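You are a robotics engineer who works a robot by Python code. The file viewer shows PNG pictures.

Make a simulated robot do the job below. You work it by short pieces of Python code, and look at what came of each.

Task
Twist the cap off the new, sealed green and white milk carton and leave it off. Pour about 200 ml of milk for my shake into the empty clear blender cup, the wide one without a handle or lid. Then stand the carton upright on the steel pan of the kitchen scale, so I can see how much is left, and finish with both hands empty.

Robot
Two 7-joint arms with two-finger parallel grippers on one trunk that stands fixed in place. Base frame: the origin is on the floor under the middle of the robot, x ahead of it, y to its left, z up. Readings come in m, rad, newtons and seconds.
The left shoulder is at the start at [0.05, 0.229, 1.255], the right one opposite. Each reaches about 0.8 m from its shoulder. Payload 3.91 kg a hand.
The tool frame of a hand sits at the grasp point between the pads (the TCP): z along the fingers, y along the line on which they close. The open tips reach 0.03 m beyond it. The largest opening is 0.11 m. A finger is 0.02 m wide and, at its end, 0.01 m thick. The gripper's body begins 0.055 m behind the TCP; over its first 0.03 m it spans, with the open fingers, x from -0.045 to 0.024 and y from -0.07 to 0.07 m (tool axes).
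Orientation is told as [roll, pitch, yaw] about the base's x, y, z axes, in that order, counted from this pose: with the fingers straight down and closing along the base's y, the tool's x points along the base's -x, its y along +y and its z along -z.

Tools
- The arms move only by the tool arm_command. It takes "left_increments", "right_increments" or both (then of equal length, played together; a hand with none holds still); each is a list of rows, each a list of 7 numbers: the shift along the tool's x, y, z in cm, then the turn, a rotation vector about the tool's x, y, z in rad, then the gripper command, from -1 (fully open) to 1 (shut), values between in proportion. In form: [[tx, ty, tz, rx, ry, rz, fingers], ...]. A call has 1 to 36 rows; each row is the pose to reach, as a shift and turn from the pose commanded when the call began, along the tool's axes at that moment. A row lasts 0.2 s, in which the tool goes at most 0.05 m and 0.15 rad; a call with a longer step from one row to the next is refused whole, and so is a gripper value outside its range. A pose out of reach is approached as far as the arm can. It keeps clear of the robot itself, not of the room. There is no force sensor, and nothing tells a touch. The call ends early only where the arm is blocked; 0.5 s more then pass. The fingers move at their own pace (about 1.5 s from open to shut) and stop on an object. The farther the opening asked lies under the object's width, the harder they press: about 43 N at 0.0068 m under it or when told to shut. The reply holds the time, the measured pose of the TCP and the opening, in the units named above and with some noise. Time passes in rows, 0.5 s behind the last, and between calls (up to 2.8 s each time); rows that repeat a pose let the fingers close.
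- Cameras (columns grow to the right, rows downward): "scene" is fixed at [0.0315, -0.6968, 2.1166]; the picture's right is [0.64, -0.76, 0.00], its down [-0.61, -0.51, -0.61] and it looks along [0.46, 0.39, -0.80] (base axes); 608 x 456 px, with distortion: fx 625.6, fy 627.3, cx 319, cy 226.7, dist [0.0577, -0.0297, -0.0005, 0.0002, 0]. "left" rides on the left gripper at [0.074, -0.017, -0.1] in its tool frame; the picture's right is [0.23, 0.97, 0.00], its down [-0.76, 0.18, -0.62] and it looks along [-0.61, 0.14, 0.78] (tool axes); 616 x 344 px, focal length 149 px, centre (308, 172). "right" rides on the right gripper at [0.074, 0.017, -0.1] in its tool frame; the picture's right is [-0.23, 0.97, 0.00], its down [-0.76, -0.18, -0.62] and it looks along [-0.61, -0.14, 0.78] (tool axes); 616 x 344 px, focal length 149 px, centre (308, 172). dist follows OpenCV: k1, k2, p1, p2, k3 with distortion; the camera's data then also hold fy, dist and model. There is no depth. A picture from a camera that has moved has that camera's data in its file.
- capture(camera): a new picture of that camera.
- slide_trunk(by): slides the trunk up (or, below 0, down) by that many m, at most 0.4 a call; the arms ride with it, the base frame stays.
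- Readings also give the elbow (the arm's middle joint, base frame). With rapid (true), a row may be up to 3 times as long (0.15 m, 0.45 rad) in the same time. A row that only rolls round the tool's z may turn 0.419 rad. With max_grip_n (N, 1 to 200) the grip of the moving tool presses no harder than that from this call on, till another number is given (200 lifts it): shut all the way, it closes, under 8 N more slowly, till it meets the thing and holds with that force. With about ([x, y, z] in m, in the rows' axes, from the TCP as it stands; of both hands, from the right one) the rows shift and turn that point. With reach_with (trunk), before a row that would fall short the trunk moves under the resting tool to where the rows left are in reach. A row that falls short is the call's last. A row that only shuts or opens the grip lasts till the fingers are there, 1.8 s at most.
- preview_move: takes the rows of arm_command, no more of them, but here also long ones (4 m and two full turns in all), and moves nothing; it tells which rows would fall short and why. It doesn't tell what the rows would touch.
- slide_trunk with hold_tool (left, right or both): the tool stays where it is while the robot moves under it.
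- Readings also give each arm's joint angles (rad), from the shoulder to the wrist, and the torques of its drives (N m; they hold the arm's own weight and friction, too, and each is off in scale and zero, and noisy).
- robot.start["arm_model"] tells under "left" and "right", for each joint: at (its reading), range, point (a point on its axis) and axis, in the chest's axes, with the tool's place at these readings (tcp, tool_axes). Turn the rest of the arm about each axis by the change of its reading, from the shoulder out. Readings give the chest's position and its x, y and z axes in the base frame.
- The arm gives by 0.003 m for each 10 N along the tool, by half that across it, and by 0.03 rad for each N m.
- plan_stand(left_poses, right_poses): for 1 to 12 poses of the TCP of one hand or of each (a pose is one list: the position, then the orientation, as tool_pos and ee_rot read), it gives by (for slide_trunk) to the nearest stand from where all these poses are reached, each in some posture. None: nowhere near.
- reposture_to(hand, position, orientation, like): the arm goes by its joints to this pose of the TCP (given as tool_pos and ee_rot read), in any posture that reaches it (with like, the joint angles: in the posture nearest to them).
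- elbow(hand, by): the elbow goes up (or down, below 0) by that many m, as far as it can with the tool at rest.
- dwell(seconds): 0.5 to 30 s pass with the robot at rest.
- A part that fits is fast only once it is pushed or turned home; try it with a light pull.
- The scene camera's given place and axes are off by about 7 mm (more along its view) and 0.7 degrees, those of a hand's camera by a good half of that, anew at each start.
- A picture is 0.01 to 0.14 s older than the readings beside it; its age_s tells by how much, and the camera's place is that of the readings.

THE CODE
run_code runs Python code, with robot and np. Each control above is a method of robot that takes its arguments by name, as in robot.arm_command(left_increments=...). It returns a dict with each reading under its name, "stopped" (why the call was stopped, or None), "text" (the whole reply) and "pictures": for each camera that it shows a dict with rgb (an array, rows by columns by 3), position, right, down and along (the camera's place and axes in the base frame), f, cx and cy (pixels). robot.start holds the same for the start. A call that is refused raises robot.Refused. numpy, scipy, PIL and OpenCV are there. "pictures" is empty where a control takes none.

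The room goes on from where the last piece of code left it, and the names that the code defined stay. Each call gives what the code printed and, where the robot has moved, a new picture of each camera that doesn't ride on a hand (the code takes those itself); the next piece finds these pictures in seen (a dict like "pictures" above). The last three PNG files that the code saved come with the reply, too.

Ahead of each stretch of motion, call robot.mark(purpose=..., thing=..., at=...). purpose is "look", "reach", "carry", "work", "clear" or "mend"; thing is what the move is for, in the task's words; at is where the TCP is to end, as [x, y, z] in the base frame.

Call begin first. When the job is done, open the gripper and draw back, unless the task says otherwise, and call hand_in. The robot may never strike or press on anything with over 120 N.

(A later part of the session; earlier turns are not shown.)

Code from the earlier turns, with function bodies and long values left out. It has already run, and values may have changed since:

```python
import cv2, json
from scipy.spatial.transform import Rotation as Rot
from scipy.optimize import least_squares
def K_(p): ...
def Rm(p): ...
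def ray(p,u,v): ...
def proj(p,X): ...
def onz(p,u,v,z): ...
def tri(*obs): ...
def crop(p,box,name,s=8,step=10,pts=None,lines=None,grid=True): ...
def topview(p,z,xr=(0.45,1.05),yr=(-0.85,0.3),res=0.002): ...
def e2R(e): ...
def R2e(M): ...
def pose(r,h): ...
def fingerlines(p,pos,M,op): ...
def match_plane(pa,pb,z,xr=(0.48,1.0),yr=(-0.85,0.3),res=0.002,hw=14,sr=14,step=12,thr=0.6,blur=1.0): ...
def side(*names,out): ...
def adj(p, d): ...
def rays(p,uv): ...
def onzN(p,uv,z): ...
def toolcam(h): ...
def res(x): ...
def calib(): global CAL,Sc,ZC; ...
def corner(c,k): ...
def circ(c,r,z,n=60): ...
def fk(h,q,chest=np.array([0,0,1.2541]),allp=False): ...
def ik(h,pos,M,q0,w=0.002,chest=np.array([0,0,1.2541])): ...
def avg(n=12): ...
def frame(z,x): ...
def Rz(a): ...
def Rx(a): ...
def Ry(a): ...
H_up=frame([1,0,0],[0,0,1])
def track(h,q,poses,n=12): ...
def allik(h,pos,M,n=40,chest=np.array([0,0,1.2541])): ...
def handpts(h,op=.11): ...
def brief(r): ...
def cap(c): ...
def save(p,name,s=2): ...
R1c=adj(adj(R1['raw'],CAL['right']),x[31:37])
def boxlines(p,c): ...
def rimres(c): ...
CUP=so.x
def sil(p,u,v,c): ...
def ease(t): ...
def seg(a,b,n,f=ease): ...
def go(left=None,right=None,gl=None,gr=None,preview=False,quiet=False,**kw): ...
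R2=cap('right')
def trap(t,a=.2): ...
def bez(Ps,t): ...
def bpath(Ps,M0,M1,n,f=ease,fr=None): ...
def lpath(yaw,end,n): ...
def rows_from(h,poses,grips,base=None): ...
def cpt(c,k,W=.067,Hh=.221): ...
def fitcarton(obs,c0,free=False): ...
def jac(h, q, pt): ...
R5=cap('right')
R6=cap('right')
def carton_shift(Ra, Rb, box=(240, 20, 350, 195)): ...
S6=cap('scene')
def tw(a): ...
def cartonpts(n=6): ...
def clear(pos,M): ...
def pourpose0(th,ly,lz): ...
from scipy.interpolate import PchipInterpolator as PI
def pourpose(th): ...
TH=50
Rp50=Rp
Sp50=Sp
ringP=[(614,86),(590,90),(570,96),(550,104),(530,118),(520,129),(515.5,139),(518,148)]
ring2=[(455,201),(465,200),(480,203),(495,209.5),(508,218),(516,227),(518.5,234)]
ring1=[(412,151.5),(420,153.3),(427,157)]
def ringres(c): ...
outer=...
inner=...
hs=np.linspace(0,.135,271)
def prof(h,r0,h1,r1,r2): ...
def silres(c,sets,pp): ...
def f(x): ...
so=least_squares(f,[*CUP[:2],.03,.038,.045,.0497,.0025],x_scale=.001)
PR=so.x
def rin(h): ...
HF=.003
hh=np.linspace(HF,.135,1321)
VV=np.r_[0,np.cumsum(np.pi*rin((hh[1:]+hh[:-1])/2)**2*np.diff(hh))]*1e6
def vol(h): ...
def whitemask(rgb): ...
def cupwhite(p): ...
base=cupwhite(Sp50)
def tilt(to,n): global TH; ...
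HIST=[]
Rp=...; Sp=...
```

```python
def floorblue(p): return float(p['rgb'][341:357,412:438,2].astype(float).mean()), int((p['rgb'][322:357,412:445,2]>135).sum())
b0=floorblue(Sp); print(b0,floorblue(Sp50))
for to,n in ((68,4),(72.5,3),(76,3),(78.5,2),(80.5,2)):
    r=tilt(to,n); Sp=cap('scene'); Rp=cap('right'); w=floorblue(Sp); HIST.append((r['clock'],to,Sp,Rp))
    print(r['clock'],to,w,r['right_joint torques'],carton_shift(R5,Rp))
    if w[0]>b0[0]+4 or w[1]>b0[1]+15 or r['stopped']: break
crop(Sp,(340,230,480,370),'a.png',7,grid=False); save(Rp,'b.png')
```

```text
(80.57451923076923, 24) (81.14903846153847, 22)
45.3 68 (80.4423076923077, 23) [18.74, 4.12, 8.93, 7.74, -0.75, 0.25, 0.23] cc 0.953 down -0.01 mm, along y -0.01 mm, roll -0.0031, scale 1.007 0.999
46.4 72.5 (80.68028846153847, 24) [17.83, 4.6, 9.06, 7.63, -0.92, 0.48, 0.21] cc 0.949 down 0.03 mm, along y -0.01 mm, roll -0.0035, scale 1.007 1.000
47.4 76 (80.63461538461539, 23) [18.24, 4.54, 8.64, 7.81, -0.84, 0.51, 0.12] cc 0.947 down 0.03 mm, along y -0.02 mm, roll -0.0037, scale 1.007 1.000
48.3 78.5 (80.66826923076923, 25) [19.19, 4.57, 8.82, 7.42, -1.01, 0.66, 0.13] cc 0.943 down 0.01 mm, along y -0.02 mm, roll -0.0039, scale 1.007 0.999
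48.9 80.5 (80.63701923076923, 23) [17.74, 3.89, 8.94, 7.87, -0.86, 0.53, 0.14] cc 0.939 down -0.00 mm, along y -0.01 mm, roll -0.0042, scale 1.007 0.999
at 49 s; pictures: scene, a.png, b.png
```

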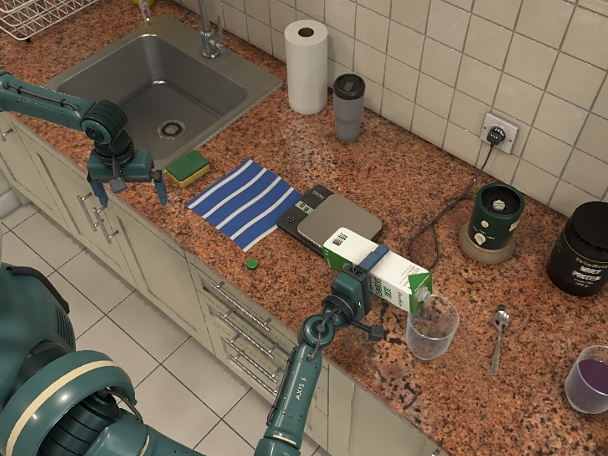

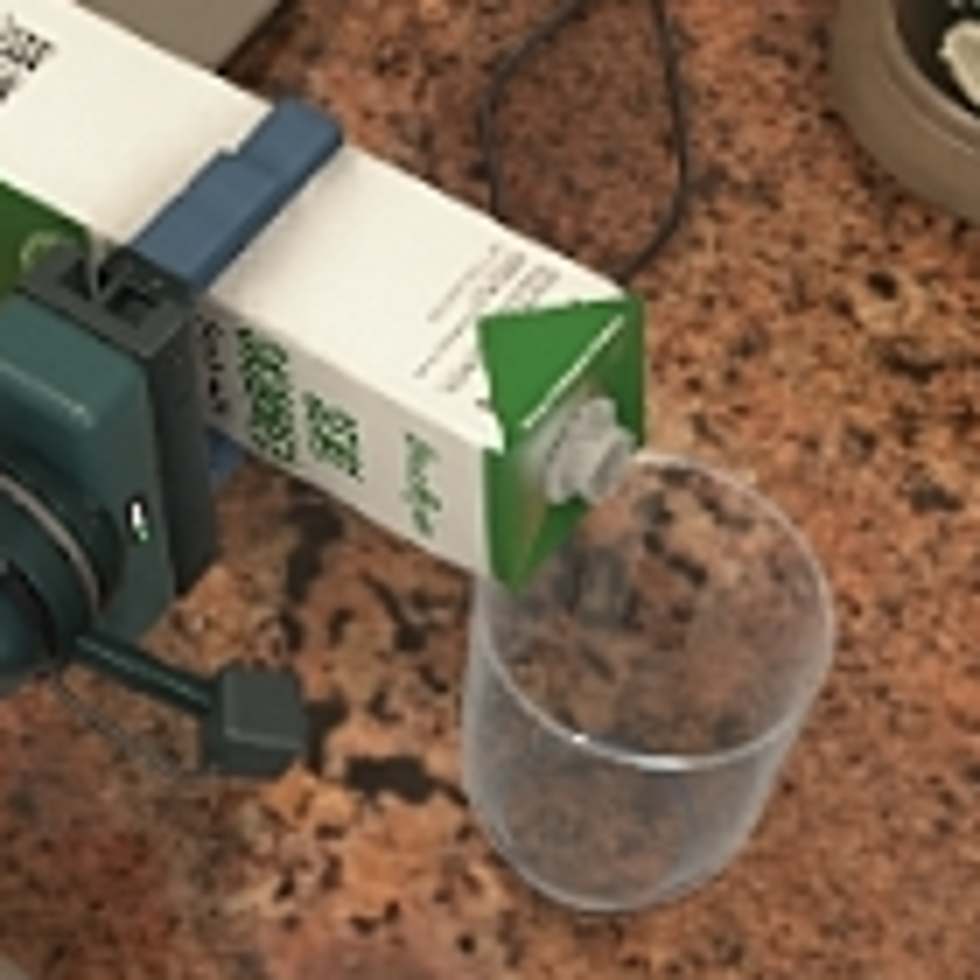

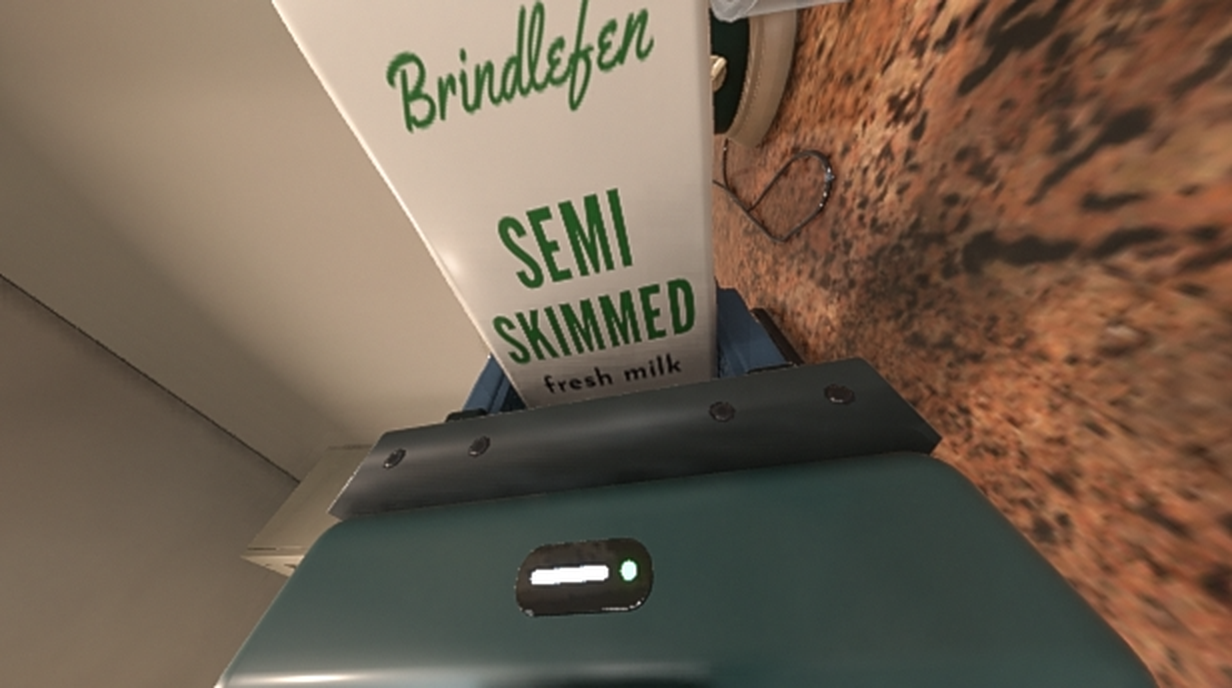

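```python
fy=PI([0,12,25,32,42,52,80,90,105],[-.334,-.385,-.432,-.440,-.447,-.449,-.449,-.450,-.451])
fzT=PI([0,12,27,38,47,56,65,72,80,90,95,105],[1.052,1.076,1.094,1.086,1.073,1.065,1.063,1.067,1.077,1.0925,1.1005,1.1165])
fx=PI([0,25,105],[.633,.629,.629])
print([(t,round(clear(*pourpose(t))[0],4)) for t in range(80,105,3)])
for to,n in ((83,2),(85,2),(87,2)):
    r=tilt(to,n); Sp=cap('scene'); Rp=cap('right'); w=floorblue(Sp); HIST.append((r['clock'],to,Sp,Rp))
    print(r['clock'],to,w,r['right_joint torques'],carton_shift(R5,Rp))
    if w[0]>b0[0]+3 or w[1]>b0[1]+12 or r['stopped']: break
crop(Sp,(380,260,480,370),'a.png',9,grid=False)
```

```text
[(80, np.float64(0.0134)), (83, np.float64(0.0134)), (86, np.float64(0.0136)), (89, np.float64(0.0138)), (92, np.float64(0.0133)), (95, np.float64(0.0126)), (98, np.float64(0.012)), (101, np.float64(0.0116)), (104, np.float64(0.0113))]
49.5 83 (80.46634615384616, 22) [18.96, 4.44, 8.58, 7.76, -0.91, 0.55, 0.0] cc 0.937 down -0.02 mm, along y -0.02 mm, roll -0.0042, scale 1.007 0.999
50.5 85 (80.64423076923077, 22) [18.86, 4.62, 8.55, 7.8, -0.97, 0.62, 0.04] cc 0.937 down -0.04 mm, along y -0.02 mm, roll -0.0042, scale 1.007 0.999
51.5 87 (80.5889423076923, 24) [18.45, 4.29, 9.01, 7.53, -1.19, 0.7, 0.0] cc 0.934 down -0.04 mm, along y -0.03 mm, roll -0.0043, scale 1.007 0.999
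at 52 s; pictures: scene, a.png
```

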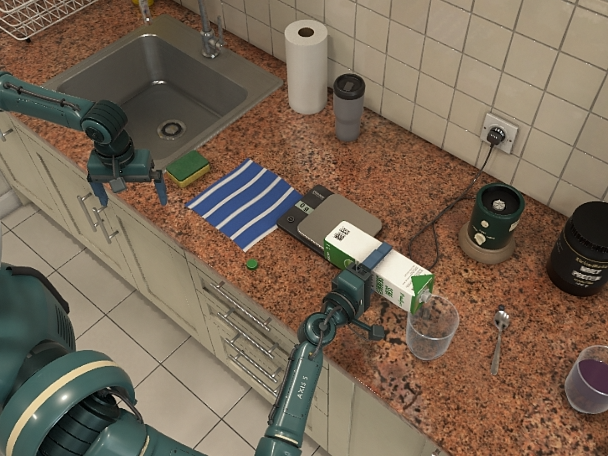

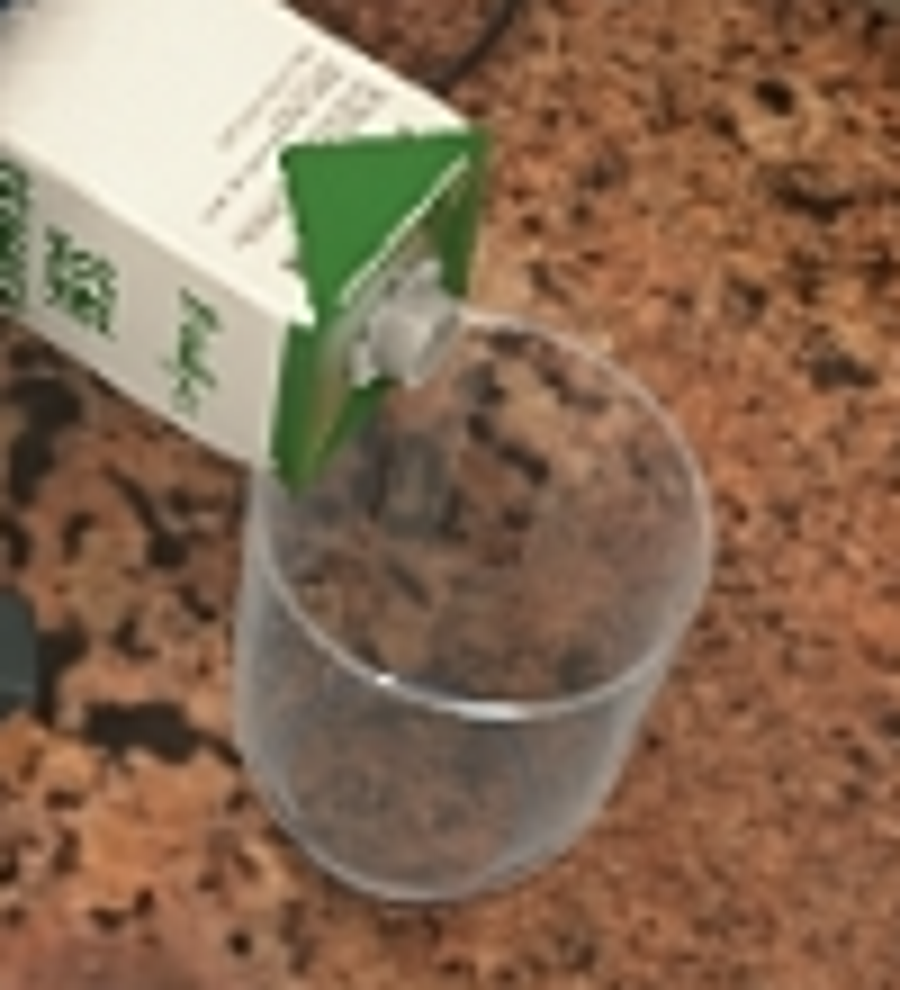

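```python
for to,n in ((89,2),(91,2),(93,2)):
    r=tilt(to,n); Sp=cap('scene'); Rp=cap('right'); w=floorblue(Sp); HIST.append((r['clock'],to,Sp,Rp))
    print(r['clock'],to,w,r['right_joint torques'],carton_shift(R5,Rp))
    if w[0]>b0[0]+3 or w[1]>b0[1]+12 or r['stopped']: break
crop(Sp,(380,260,480,370),'a.png',9,grid=False)
```

```text
53.6 89 (80.49278846153847, 23) [18.99, 4.05, 9.15, 7.21, -1.16, 0.83, 0.05] cc 0.933 down -0.04 mm, along y -0.03 mm, roll -0.0042, scale 1.007 0.998
55.0 91 (96.91586538461539, 68) [17.81, 4.09, 9.04, 7.29, -1.22, 0.85, 0.01] cc 0.932 down -0.04 mm, along y -0.03 mm, roll -0.0042, scale 1.007 0.998
at 55 s; pictures: scene, a.png
```

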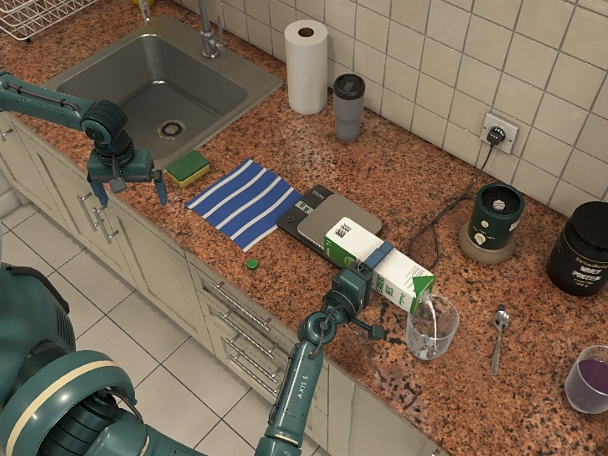

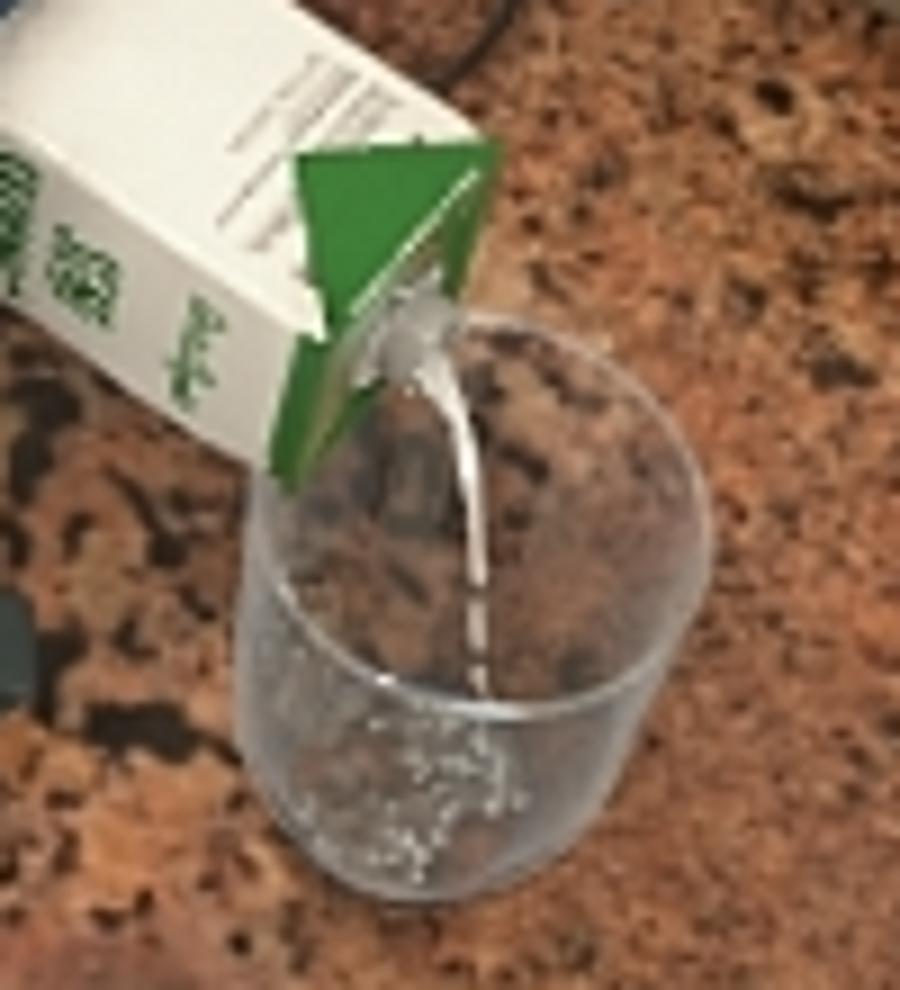

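```python
Sp_new=cap('scene')
BX=(400,300,462,364); SS=4
def levelmask(h,p=Sc):
    pts=np.vstack([proj(p,circ(PR[:2],rin(a),ZC+a,48)) for a in np.linspace(HF,h,8)])
    q=((pts-[BX[0],BX[1]]+.5)*SS-.5); hull=cv2.convexHull((q*16).astype(np.int32))
    m=np.zeros(((BX[3]-BX[1])*SS,(BX[2]-BX[0])*SS),np.uint8); cv2.fillConvexPoly(m,hull,255,shift=4)
    return cv2.resize(m.astype('f4')/255,(BX[2]-BX[0],BX[3]-BX[1]),interpolation=cv2.INTER_AREA)
HS=np.arange(.004,.09,.001); MASKS=np.array([levelmask(h) for h in HS])
BG=HIST[-2][2]['rgb'][BX[1]:BX[3],BX[0]:BX[2],2].astype(float)
def level(p):
    B=p['rgb'][BX[1]:BX[3],BX[0]:BX[2],2].astype(float)
    Wt=np.median(B[(MASKS[0]>.9)]); Wt=max(Wt,120)
    e=[(((BG*(1-m)+Wt*m)-B)**2).sum() for m in MASKS]; k=int(np.argmin(e))
    return HS[k],float(vol(HS[k])),Wt
def showlevel(p,name,hs=()):
    crop(p,(390,270,470,370),name,10,grid=False,lines=[proj(p,circ(PR[:2],rin(h),ZC+h)) for h in hs])
Sp=Sp_new; lv=level(Sp); print(lv)
if lv[1]>150: r=tilt(85,2); print('tilted back',r['clock'])
showlevel(Sp,'a.png'); showlevel(Sp,'b.png',[lv[0]])
```

```text
(np.float64(0.014), 26.662435809084887, np.float64(156.5))
at 58 s; pictures: a.png, b.png
```

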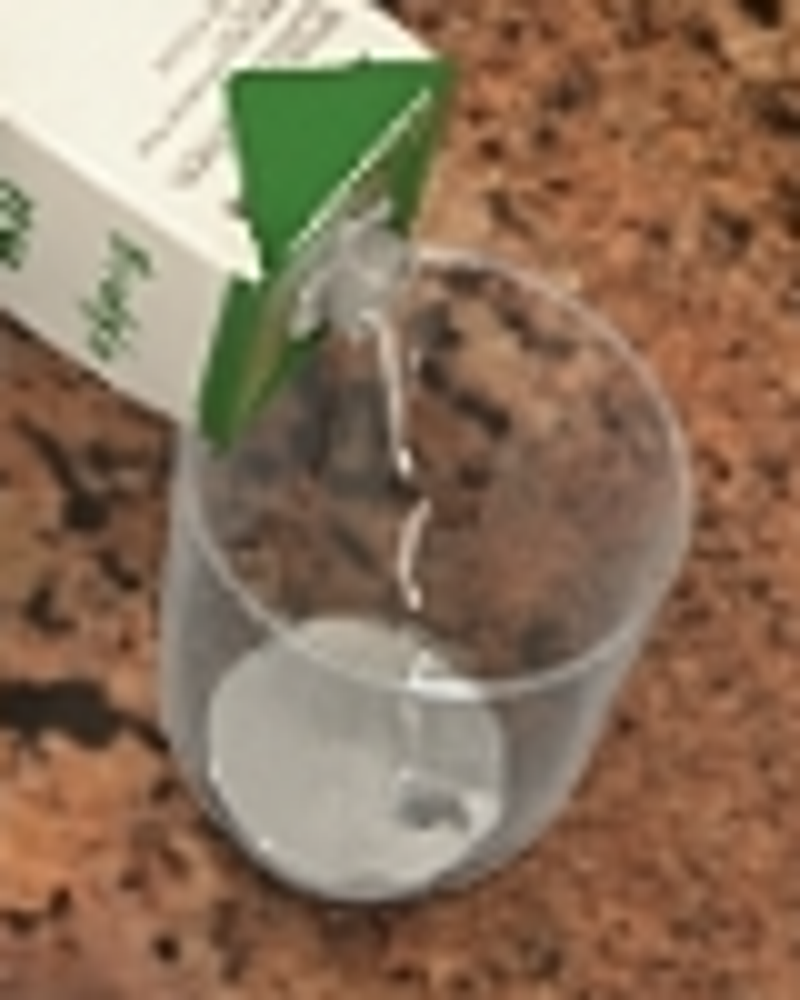

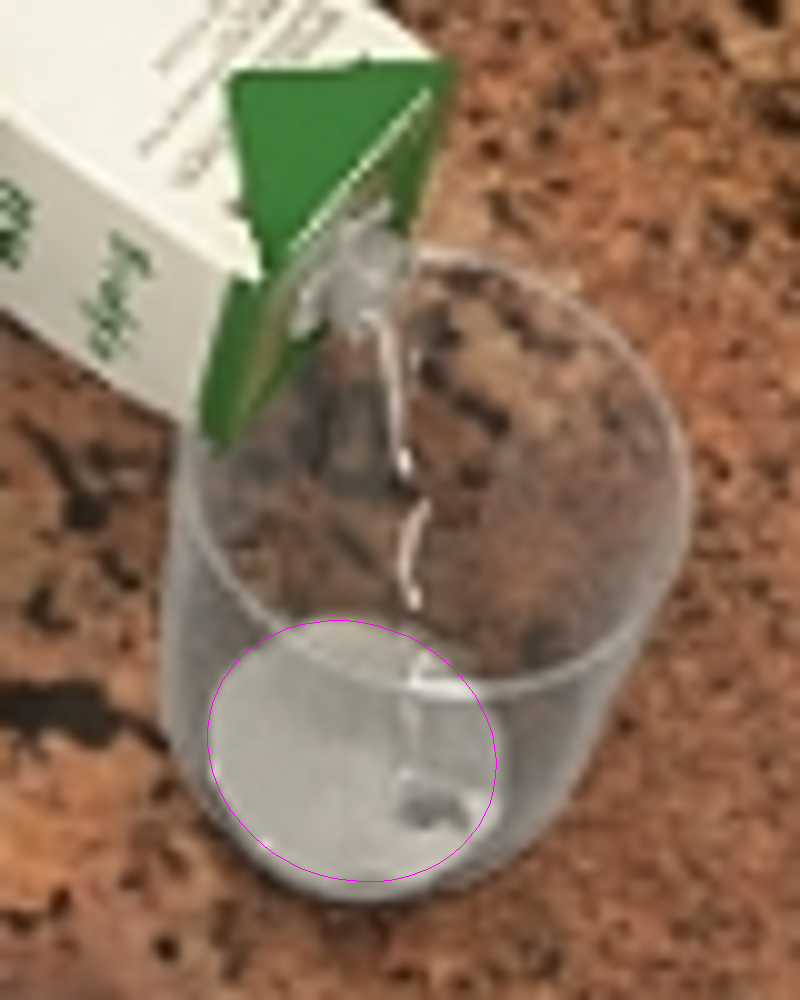

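```python
def level(p):
    B=p['rgb'][BX[1]:BX[3],BX[0]:BX[2],2].astype(float)
    Wt=max(np.median(B[(MASKS[10]>.9)]),130)
    e=np.array([(((BG*(1-m)+Wt*m)-B)**2).sum() for m in MASKS]); k=int(np.argmin(e)); h=HS[k]
    if 0<k<len(HS)-1: h+=.001*.5*(e[k-1]-e[k+1])/(e[k-1]-2*e[k]+e[k+1])
    return float(h),float(vol(h)),float(Wt)
TR=[]; Sp=cap('scene'); V=level(Sp)[1]; print('start',V); t=None; flow=6.
for it in range(30):
    if V+flow*.85>=198: break
    if V<140: d=1.6 if flow<12 else (.9 if flow<19 else .3)
    else: d=.9 if flow<7 else (.4 if flow<11 else 0)
    d=min(d,104-TH)
    if d>0.05: r=tilt(TH+d,3 if V<140 else 1)
    else: r=robot.dwell(seconds=.5)
    Sp=cap('scene'); h,V2,Wt=level(Sp); t2=r['clock']
    if t is not None: flow=.4*flow+.6*max(0,(V2-V)/max(t2-t,.4))
    V,t=V2,t2; TR.append((t,TH,V,Sp)); print(t,round(TH,1),round(h,4),round(V),round(flow,1),Wt)
    if r['stopped']: break
THMAX=TH
ths=[TH-4,TH-10,TH-15,TH-18]
r=go(right=[pourpose(a) for a in ths]); TH=ths[-1]
Sp=cap('scene'); Rp=cap('right'); lv=level(Sp); print('after',lv,carton_shift(R5,Rp))
showlevel(TR[-1][3],'a.png'); showlevel(Sp,'b.png',[lv[0]])
```

```text
start 40.08198150262783
61.9 92.6 0.0212 49 6.0 157.0
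62.9 94.2 0.0228 55 5.8 158.0
64.0 95.8 0.03 83 17.7 159.0
65.1 96.7 0.0367 114 24.0 161.0
66.1 97.0 0.0408 135 22.1 161.0
67.1 97.3 0.0444 154 20.3 162.0
67.7 97.3 0.0468 167 21.3 162.0
68.4 97.3 0.0479 173 13.7 163.0
69.2 97.3 0.0496 182 12.5 165.0
69.9 97.3 0.0509 190 11.3 164.0
right err pos [ 0.0004 -0.0008 -0.0011] rot [-0.0022  0.0047 -0.0017]
stopped: None clock 71.4
left [0.4076, 0.1293, 1.1619] [0.0, -0.001, 0.706] op 0.1095 q [1.997, 0.663, -1.768, 1.916, 1.906, -1.527, 1.918] tau [12.25, -0.54, 8.27, -2.13, 0.03, -0.12, -0.05] elb [0.2842, 0.4058, 1.3578]
right [0.6294, -0.3322, 1.0749] [-1.566, 0.189, 1.57] op 0.0666 q [0.414, 0.768, -0.485, 1.663, -0.438, -0.433, -0.49] tau [17.33, 4.21, 7.5, 7.12, -0.66, 0.4, 0.08] elb [0.1577, -0.4412, 1.053]
chest [-0.0004, -0.0002, 1.2556]
after (0.05238589901589279, 198.0130331560828, 165.0) cc 0.943 down 0.01 mm, along y -0.03 mm, roll -0.0039, scale 1.007 0.999
at 72 s; pictures: scene, a.png, b.png
```

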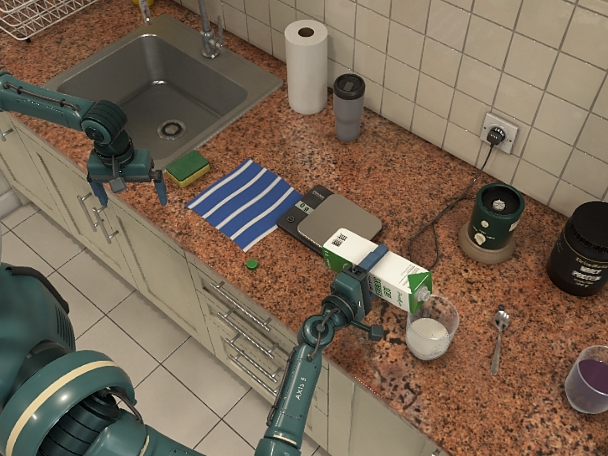

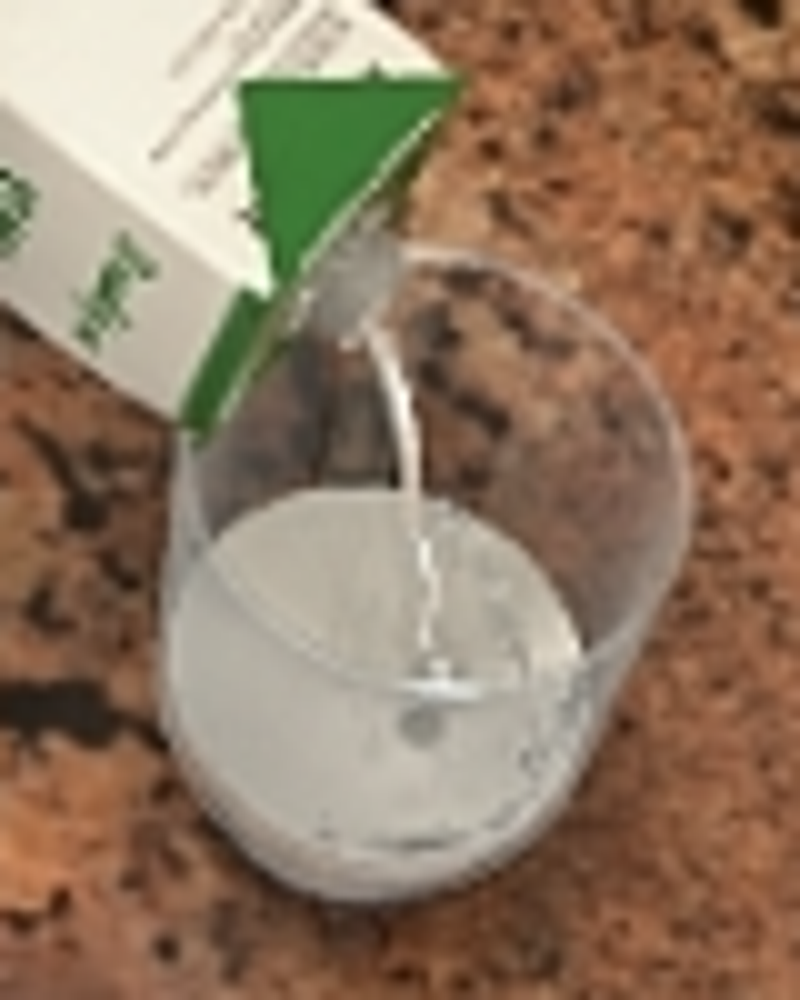

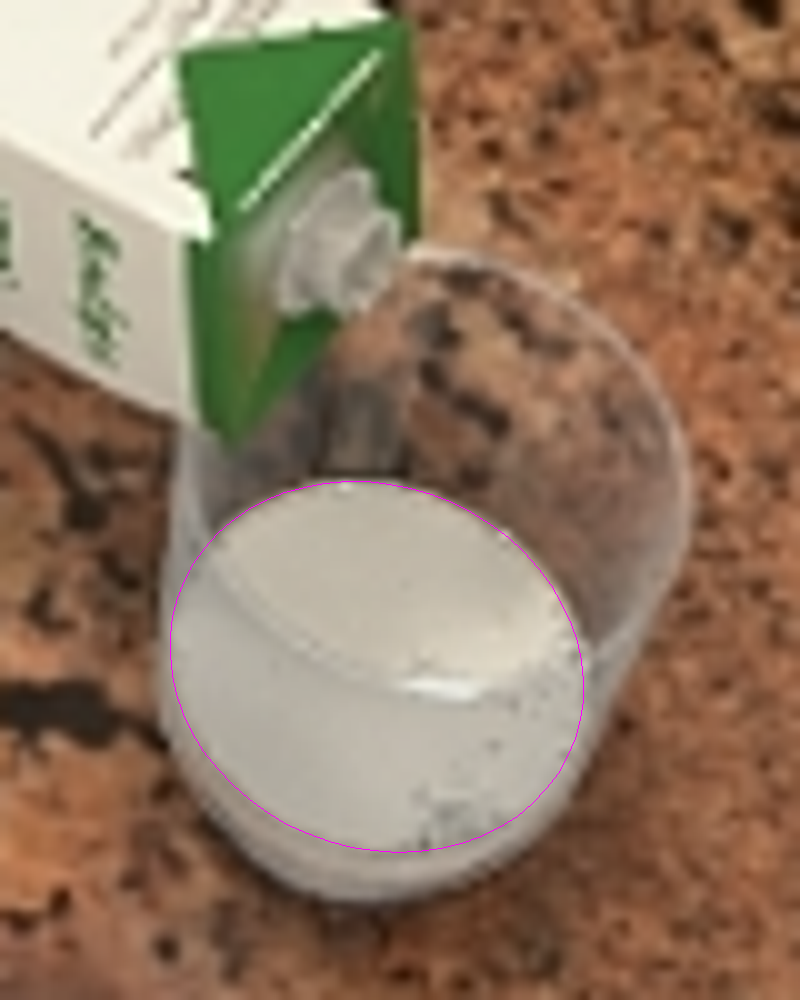

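```python
r=tilt(48,7); brief(r)
Sp=cap('scene'); Rp=cap('right'); lv=level(Sp); print(lv,carton_shift(R5,Rp))
crop(Rp,(380,0,616,190),'a.png',6,lines=[proj(Rp,circ(CUP,.0485,1.044,200)),proj(Rp,circ(PR[:2],rin(lv[0]),ZC+lv[0],200))])
crop(Sp,(340,230,500,400),'b.png',6,grid=False)
```

```text
stopped: None clock 74.9
left [0.4076, 0.1293, 1.1619] [0.0, -0.001, 0.706] op 0.1095 q [1.997, 0.663, -1.768, 1.916, 1.906, -1.527, 1.918] tau [12.21, -0.7, 8.36, -2.05, 0.06, -0.11, -0.04] elb [0.2842, 0.4058, 1.3578]
right [0.6286, -0.3553, 1.0721] [-1.569, 0.733, 1.569] op 0.0666 q [0.478, 0.892, -0.623, 1.628, -0.583, -0.426, -0.742] tau [17.48, 4.43, 8.78, 5.26, -0.75, 0.05, 0.11] elb [0.1565, -0.4618, 1.0842]
chest [-0.0003, -0.0002, 1.2556]
(0.05251781956086782, 198.74809044813236, 152.0) cc 0.969 down -0.07 mm, along y -0.03 mm, roll -0.0022, scale 1.005 0.998
at 75 s; pictures: scene, a.png, b.png
```

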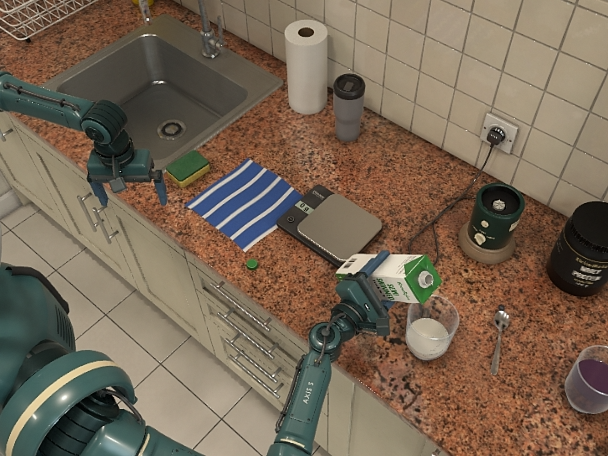

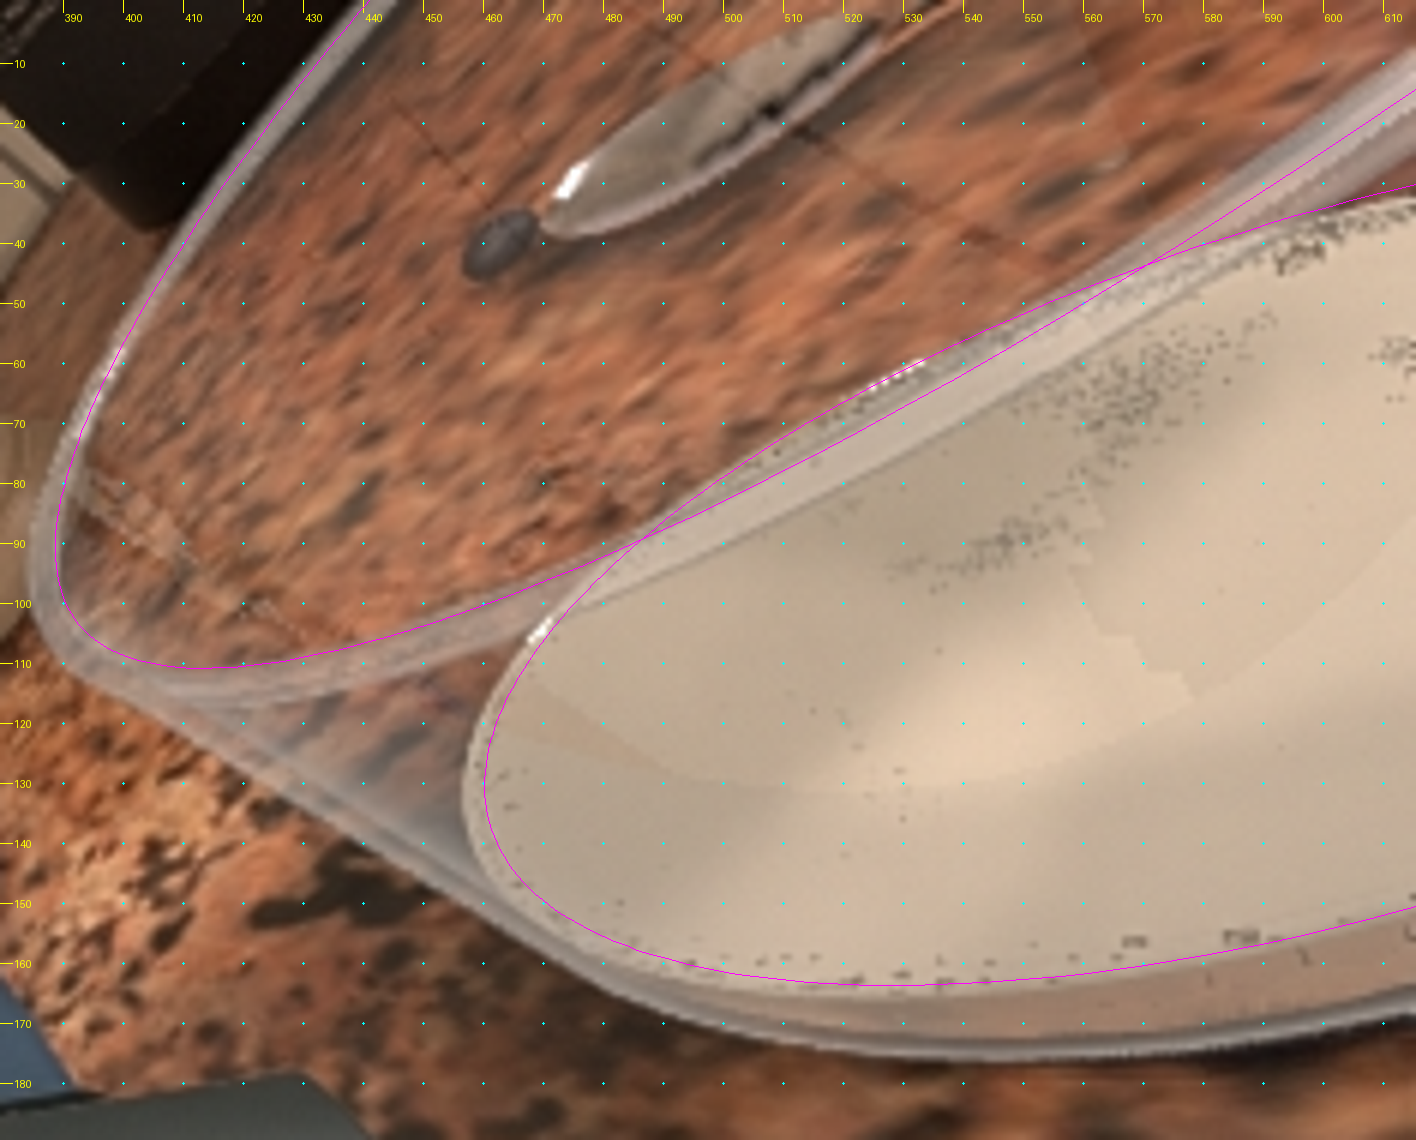

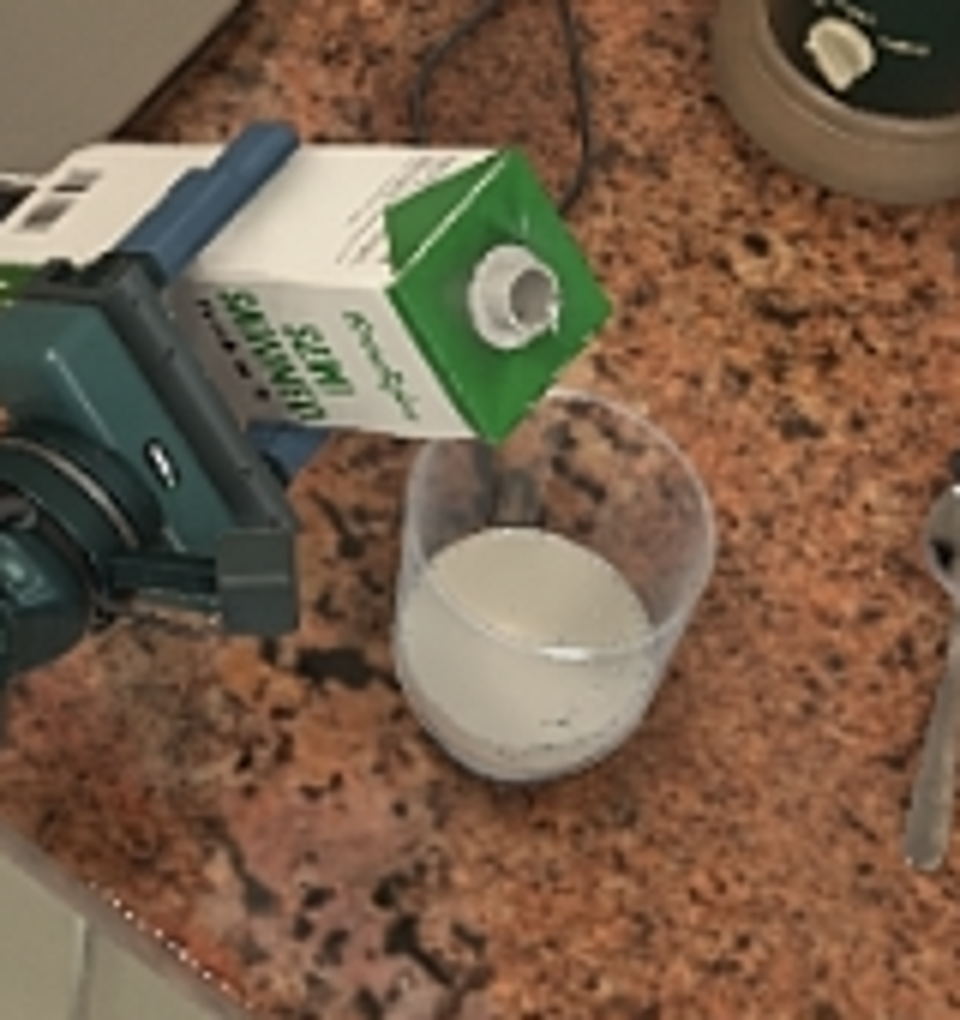

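```python
def rsq(c,n=25):
    cx,cy,z,a,b,rr,yaw=c; P_=[]
    for k,(sx,sy) in enumerate(((1,1),(-1,1),(-1,-1),(1,-1))):
        t=np.linspace(0,np.pi/2,n)+k*np.pi/2
        P_.append(np.c_[sx*(a-rr)+rr*np.cos(t),sy*(b-rr)+rr*np.sin(t),np.zeros(n)])
    P_=np.vstack(P_+[P_[0][:1]]); return P_@Rz(yaw).T+[cx,cy,z]
PAN=np.array([.752,-.143,.93,.078,.078,.02,0])
crop(R6,(350,110,500,210),'a.png',8,lines=[proj(R6,rsq(PAN))])
crop(S6,(270,170,400,280),'b.png',8,lines=[proj(S6,rsq(PAN))])
```

```text
at 75 s; pictures: a.png, b.png
```

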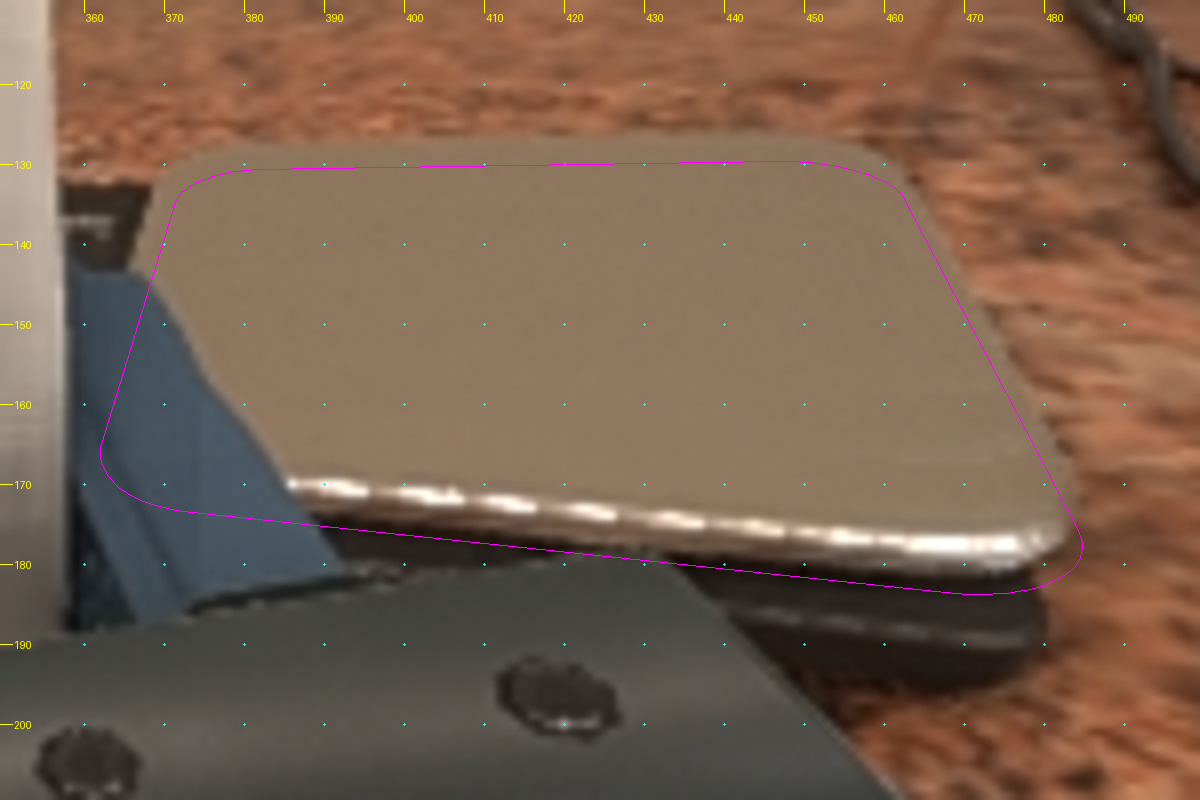

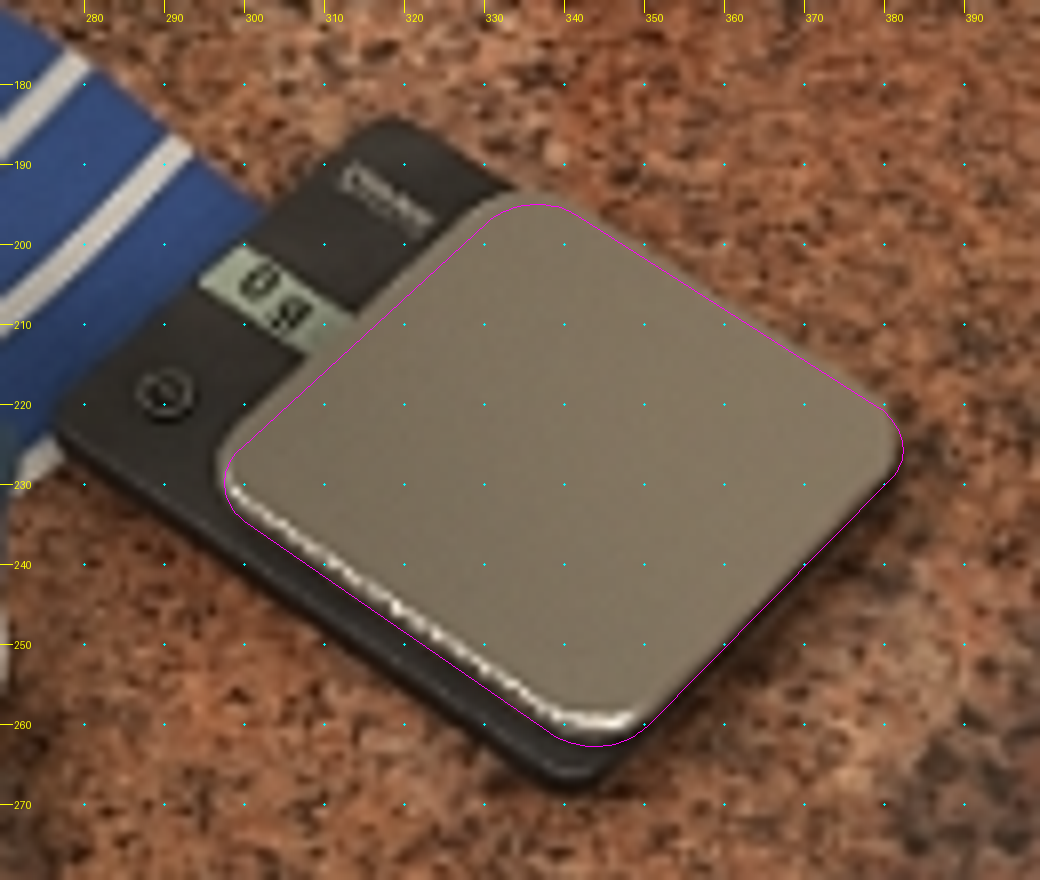

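```python
pR=[(385,127),(410,126.3),(445,125.6),(367.5,137),(366,142),(466,139),(474,153),(481,166),(390,170.3),(420,173.2),(450,176),(470,177.5)]
pS=[(305,216.7),(320,202.7),(350,200),(370,213.3),(372,237.5),(358,251.5),(305,236),(320,246),(335,256.3),(296.5,227),(335,192.7),(381.3,224),(343,260)]
def sdf(c,X):
    q=np.abs((X-[c[0],c[1],0])@Rz(c[6]))[:,:2]-[c[3]-c[5],c[4]-c[5]]
    return np.linalg.norm(np.maximum(q,0),axis=1)+np.minimum(q.max(1),0)-c[5]
so=least_squares(lambda c:np.r_[sdf(c,onzN(R6,pR,c[2])),sdf(c,onzN(S6,pS,c[2]))],PAN,x_scale=.001); PAN=so.x; print(PAN,(so.fun*1e3).round(1),'height',PAN[2]-ZC)
MS=Rz(.15)@H_up
ZT=PAN[2]+.1148
PS=np.array([PAN[0],PAN[1],ZT])+MS@[0,0,.002]
def carry_path():
    ps=[pourpose(a) for a in (46,41.5,35.5,28.5,21)]
    a=ps[-1]; n=16; out=[]
    rv=Rot.from_matrix(a[1].T@MS).as_rotvec()
    for t in np.linspace(0,1,n+1)[1:]:
        s=1-(1-t)**1.7*(1+.9*t)
        pos=bez([a[0],a[0]+[.005,.075,0.005],[PS[0]-.02,PS[1]-.03,1.085],PS+[0,0,.012]],s)
        u=min(1,t/.4); tiltang=21*(1-u)**2
        out.append((pos,Rz(.15*ease(t))@Rx(np.radians(tiltang))@H_up))
    return ps+out
cp=carry_path()
for P_,M in cp: print(P_,np.round(clear(P_,M),3))
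pv=go(right=cp+[(PS,MS)],preview=True)
```

```text
[ 0.7522 -0.1401  0.9387  0.0771  0.0792  0.0221  0.0004] [ 1.5  1.7  0.7  0.7  0.3 -2.7 -2.1 -2.1 -0.8 -0.6 -0.6 -1.  -0.8 -0.2 -0.8 -2.2  3.6  3.3  1.1  0.3  0.2  0.8 -0.9 -0.5  1. ] height 0.029681190894288223
[ 0.629  -0.357   1.0742] [0.017 0.061]
[ 0.629  -0.3619  1.0813] [0.013 0.063]
[ 0.629  -0.3672  1.0885] [0.014 0.066]
[ 0.629  -0.3725  1.0938] [0.014 0.067]
[ 0.6292 -0.3709  1.0898] [0.015 0.061]
[ 0.6308 -0.3584  1.0905] [0.024 0.062]
[ 0.6343 -0.3436  1.091 ] [0.032 0.063]
[ 0.64   -0.3266  1.0911] [0.04  0.064]
[ 0.6478 -0.3077  1.0909] [0.051 0.065]
[ 0.6578 -0.2873  1.0902] [0.066 0.066]
[ 0.6693 -0.2662  1.0891] [0.083 0.065]
[ 0.682  -0.2449  1.0875] [0.103 0.063]
[ 0.6951 -0.2243  1.0854] [0.121 0.061]
[ 0.7081 -0.2049  1.0829] [0.138 0.059]
[ 0.7201 -0.1876  1.0801] [0.153 0.056]
[ 0.7306 -0.1728  1.0771] [0.165 0.053]
[ 0.7393 -0.1607  1.074 ] [0.174 0.05 ]
[ 0.7459 -0.1516  1.0711] [0.182 0.047]
[ 0.7504 -0.1452  1.0685] [0.187 0.044]
[ 0.7531 -0.1413  1.0664] [0.19  0.042]
[ 0.7541 -0.1398  1.0655] [0.191 0.041]
every row is in reach
at 78 s; pictures: scene
```

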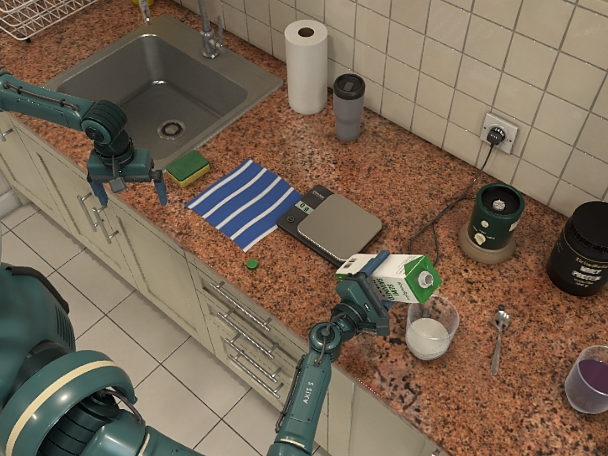

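```python
robot.mark(purpose='carry',thing='milk carton onto the scale',at=PS.tolist())
cp=carry_path()+[(PS+[0,0,d],MS) for d in (.008,.0045,.002,.0005)]
r=go(right=cp)
Sp=cap('scene'); Rp=cap('right'); print(carton_shift(R5,Rp))
crop(Sp,(270,130,400,280),'a.png',7,grid=False); save(Rp,'b.png')
```

```text
right err pos [-0.0002 -0.0011  0.0007] rot [ 0.0047 -0.0007 -0.0006]
stopped: None clock 83.6
left [0.4076, 0.1294, 1.1619] [0.0, -0.001, 0.706] op 0.1095 q [1.997, 0.663, -1.768, 1.916, 1.906, -1.527, 1.918] tau [12.3, -0.83, 8.15, -2.14, 0.04, -0.1, -0.04] elb [0.2842, 0.4058, 1.3578]
right [0.7539, -0.1409, 1.0547] [-1.86, 1.566, 1.431] op 0.0666 q [0.949, 0.309, -1.019, 0.983, -0.862, -0.389, -1.353] tau [24.18, -0.31, 6.45, 5.5, -0.93, -0.2, 0.03] elb [0.3004, -0.308, 1.0892]
chest [-0.0004, -0.0002, 1.2556]
cc 0.985 down -0.08 mm, along y -0.02 mm, roll -0.0003, scale 1.000 0.999
at 84 s; pictures: scene, a.png, b.png
```

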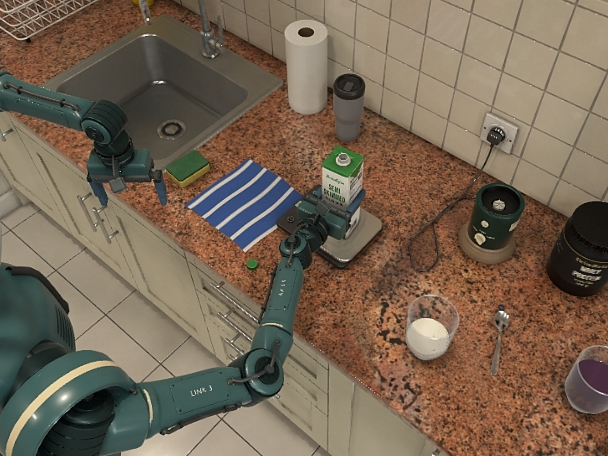

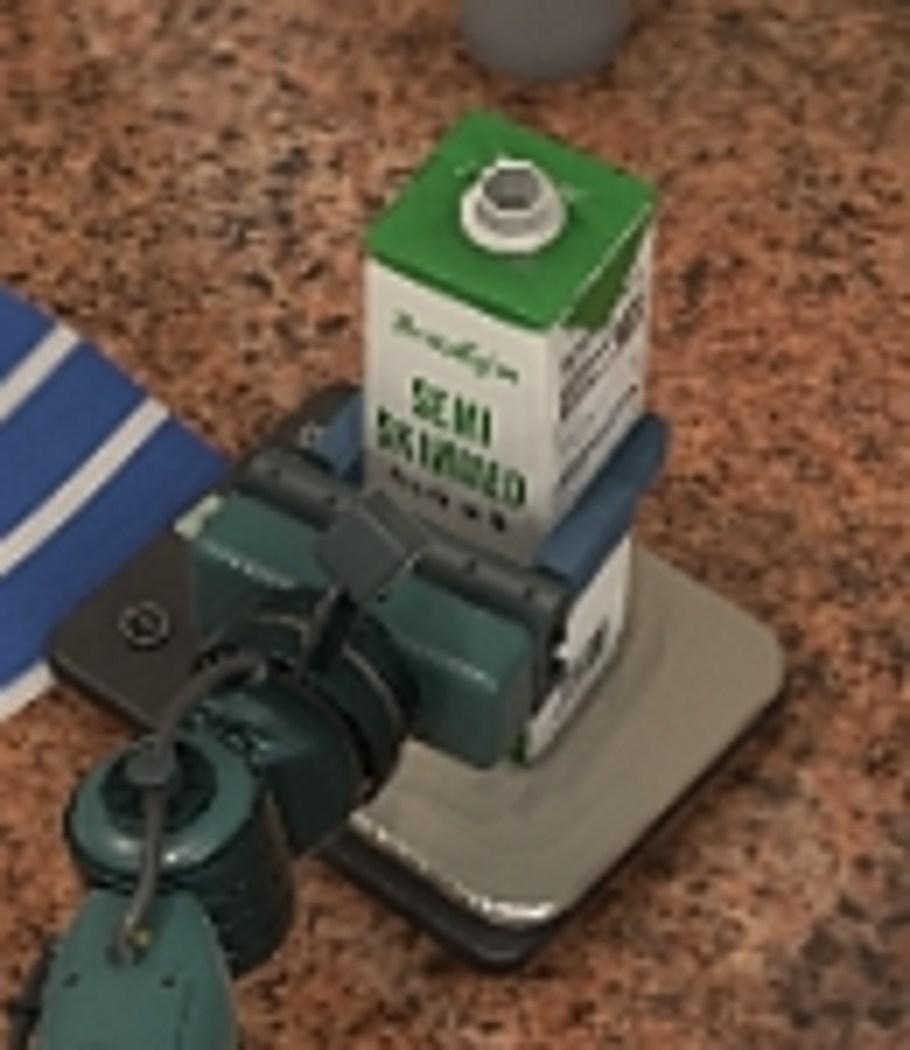

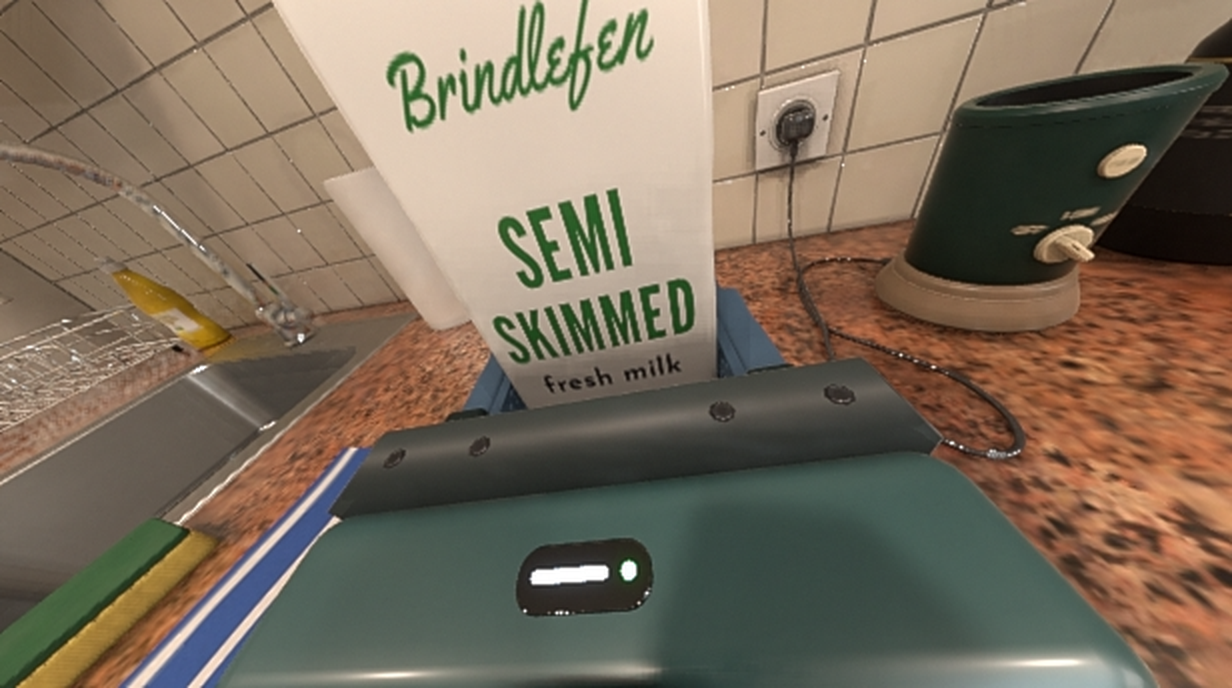

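```python
Lp=cap('left'); uv=proj(Lp,[.755,-.04,.93])[0]; print(uv)
save(Lp,'c.png')
crop(Sp,(288,195,318,218),'/tmp/1.png',16,grid=False); crop(S6,(288,195,318,218),'/tmp/2.png',16,grid=False); side('/tmp/1.png','/tmp/2.png',out='a.png')
u,v=uv.astype(int); crop(Lp,(max(0,u-50),max(0,v-30),u+50,v+40),'b.png',10,grid=False)
```

```text
[140.9733 130.5241]
at 84 s; pictures: 2.png, a.png, b.png
```

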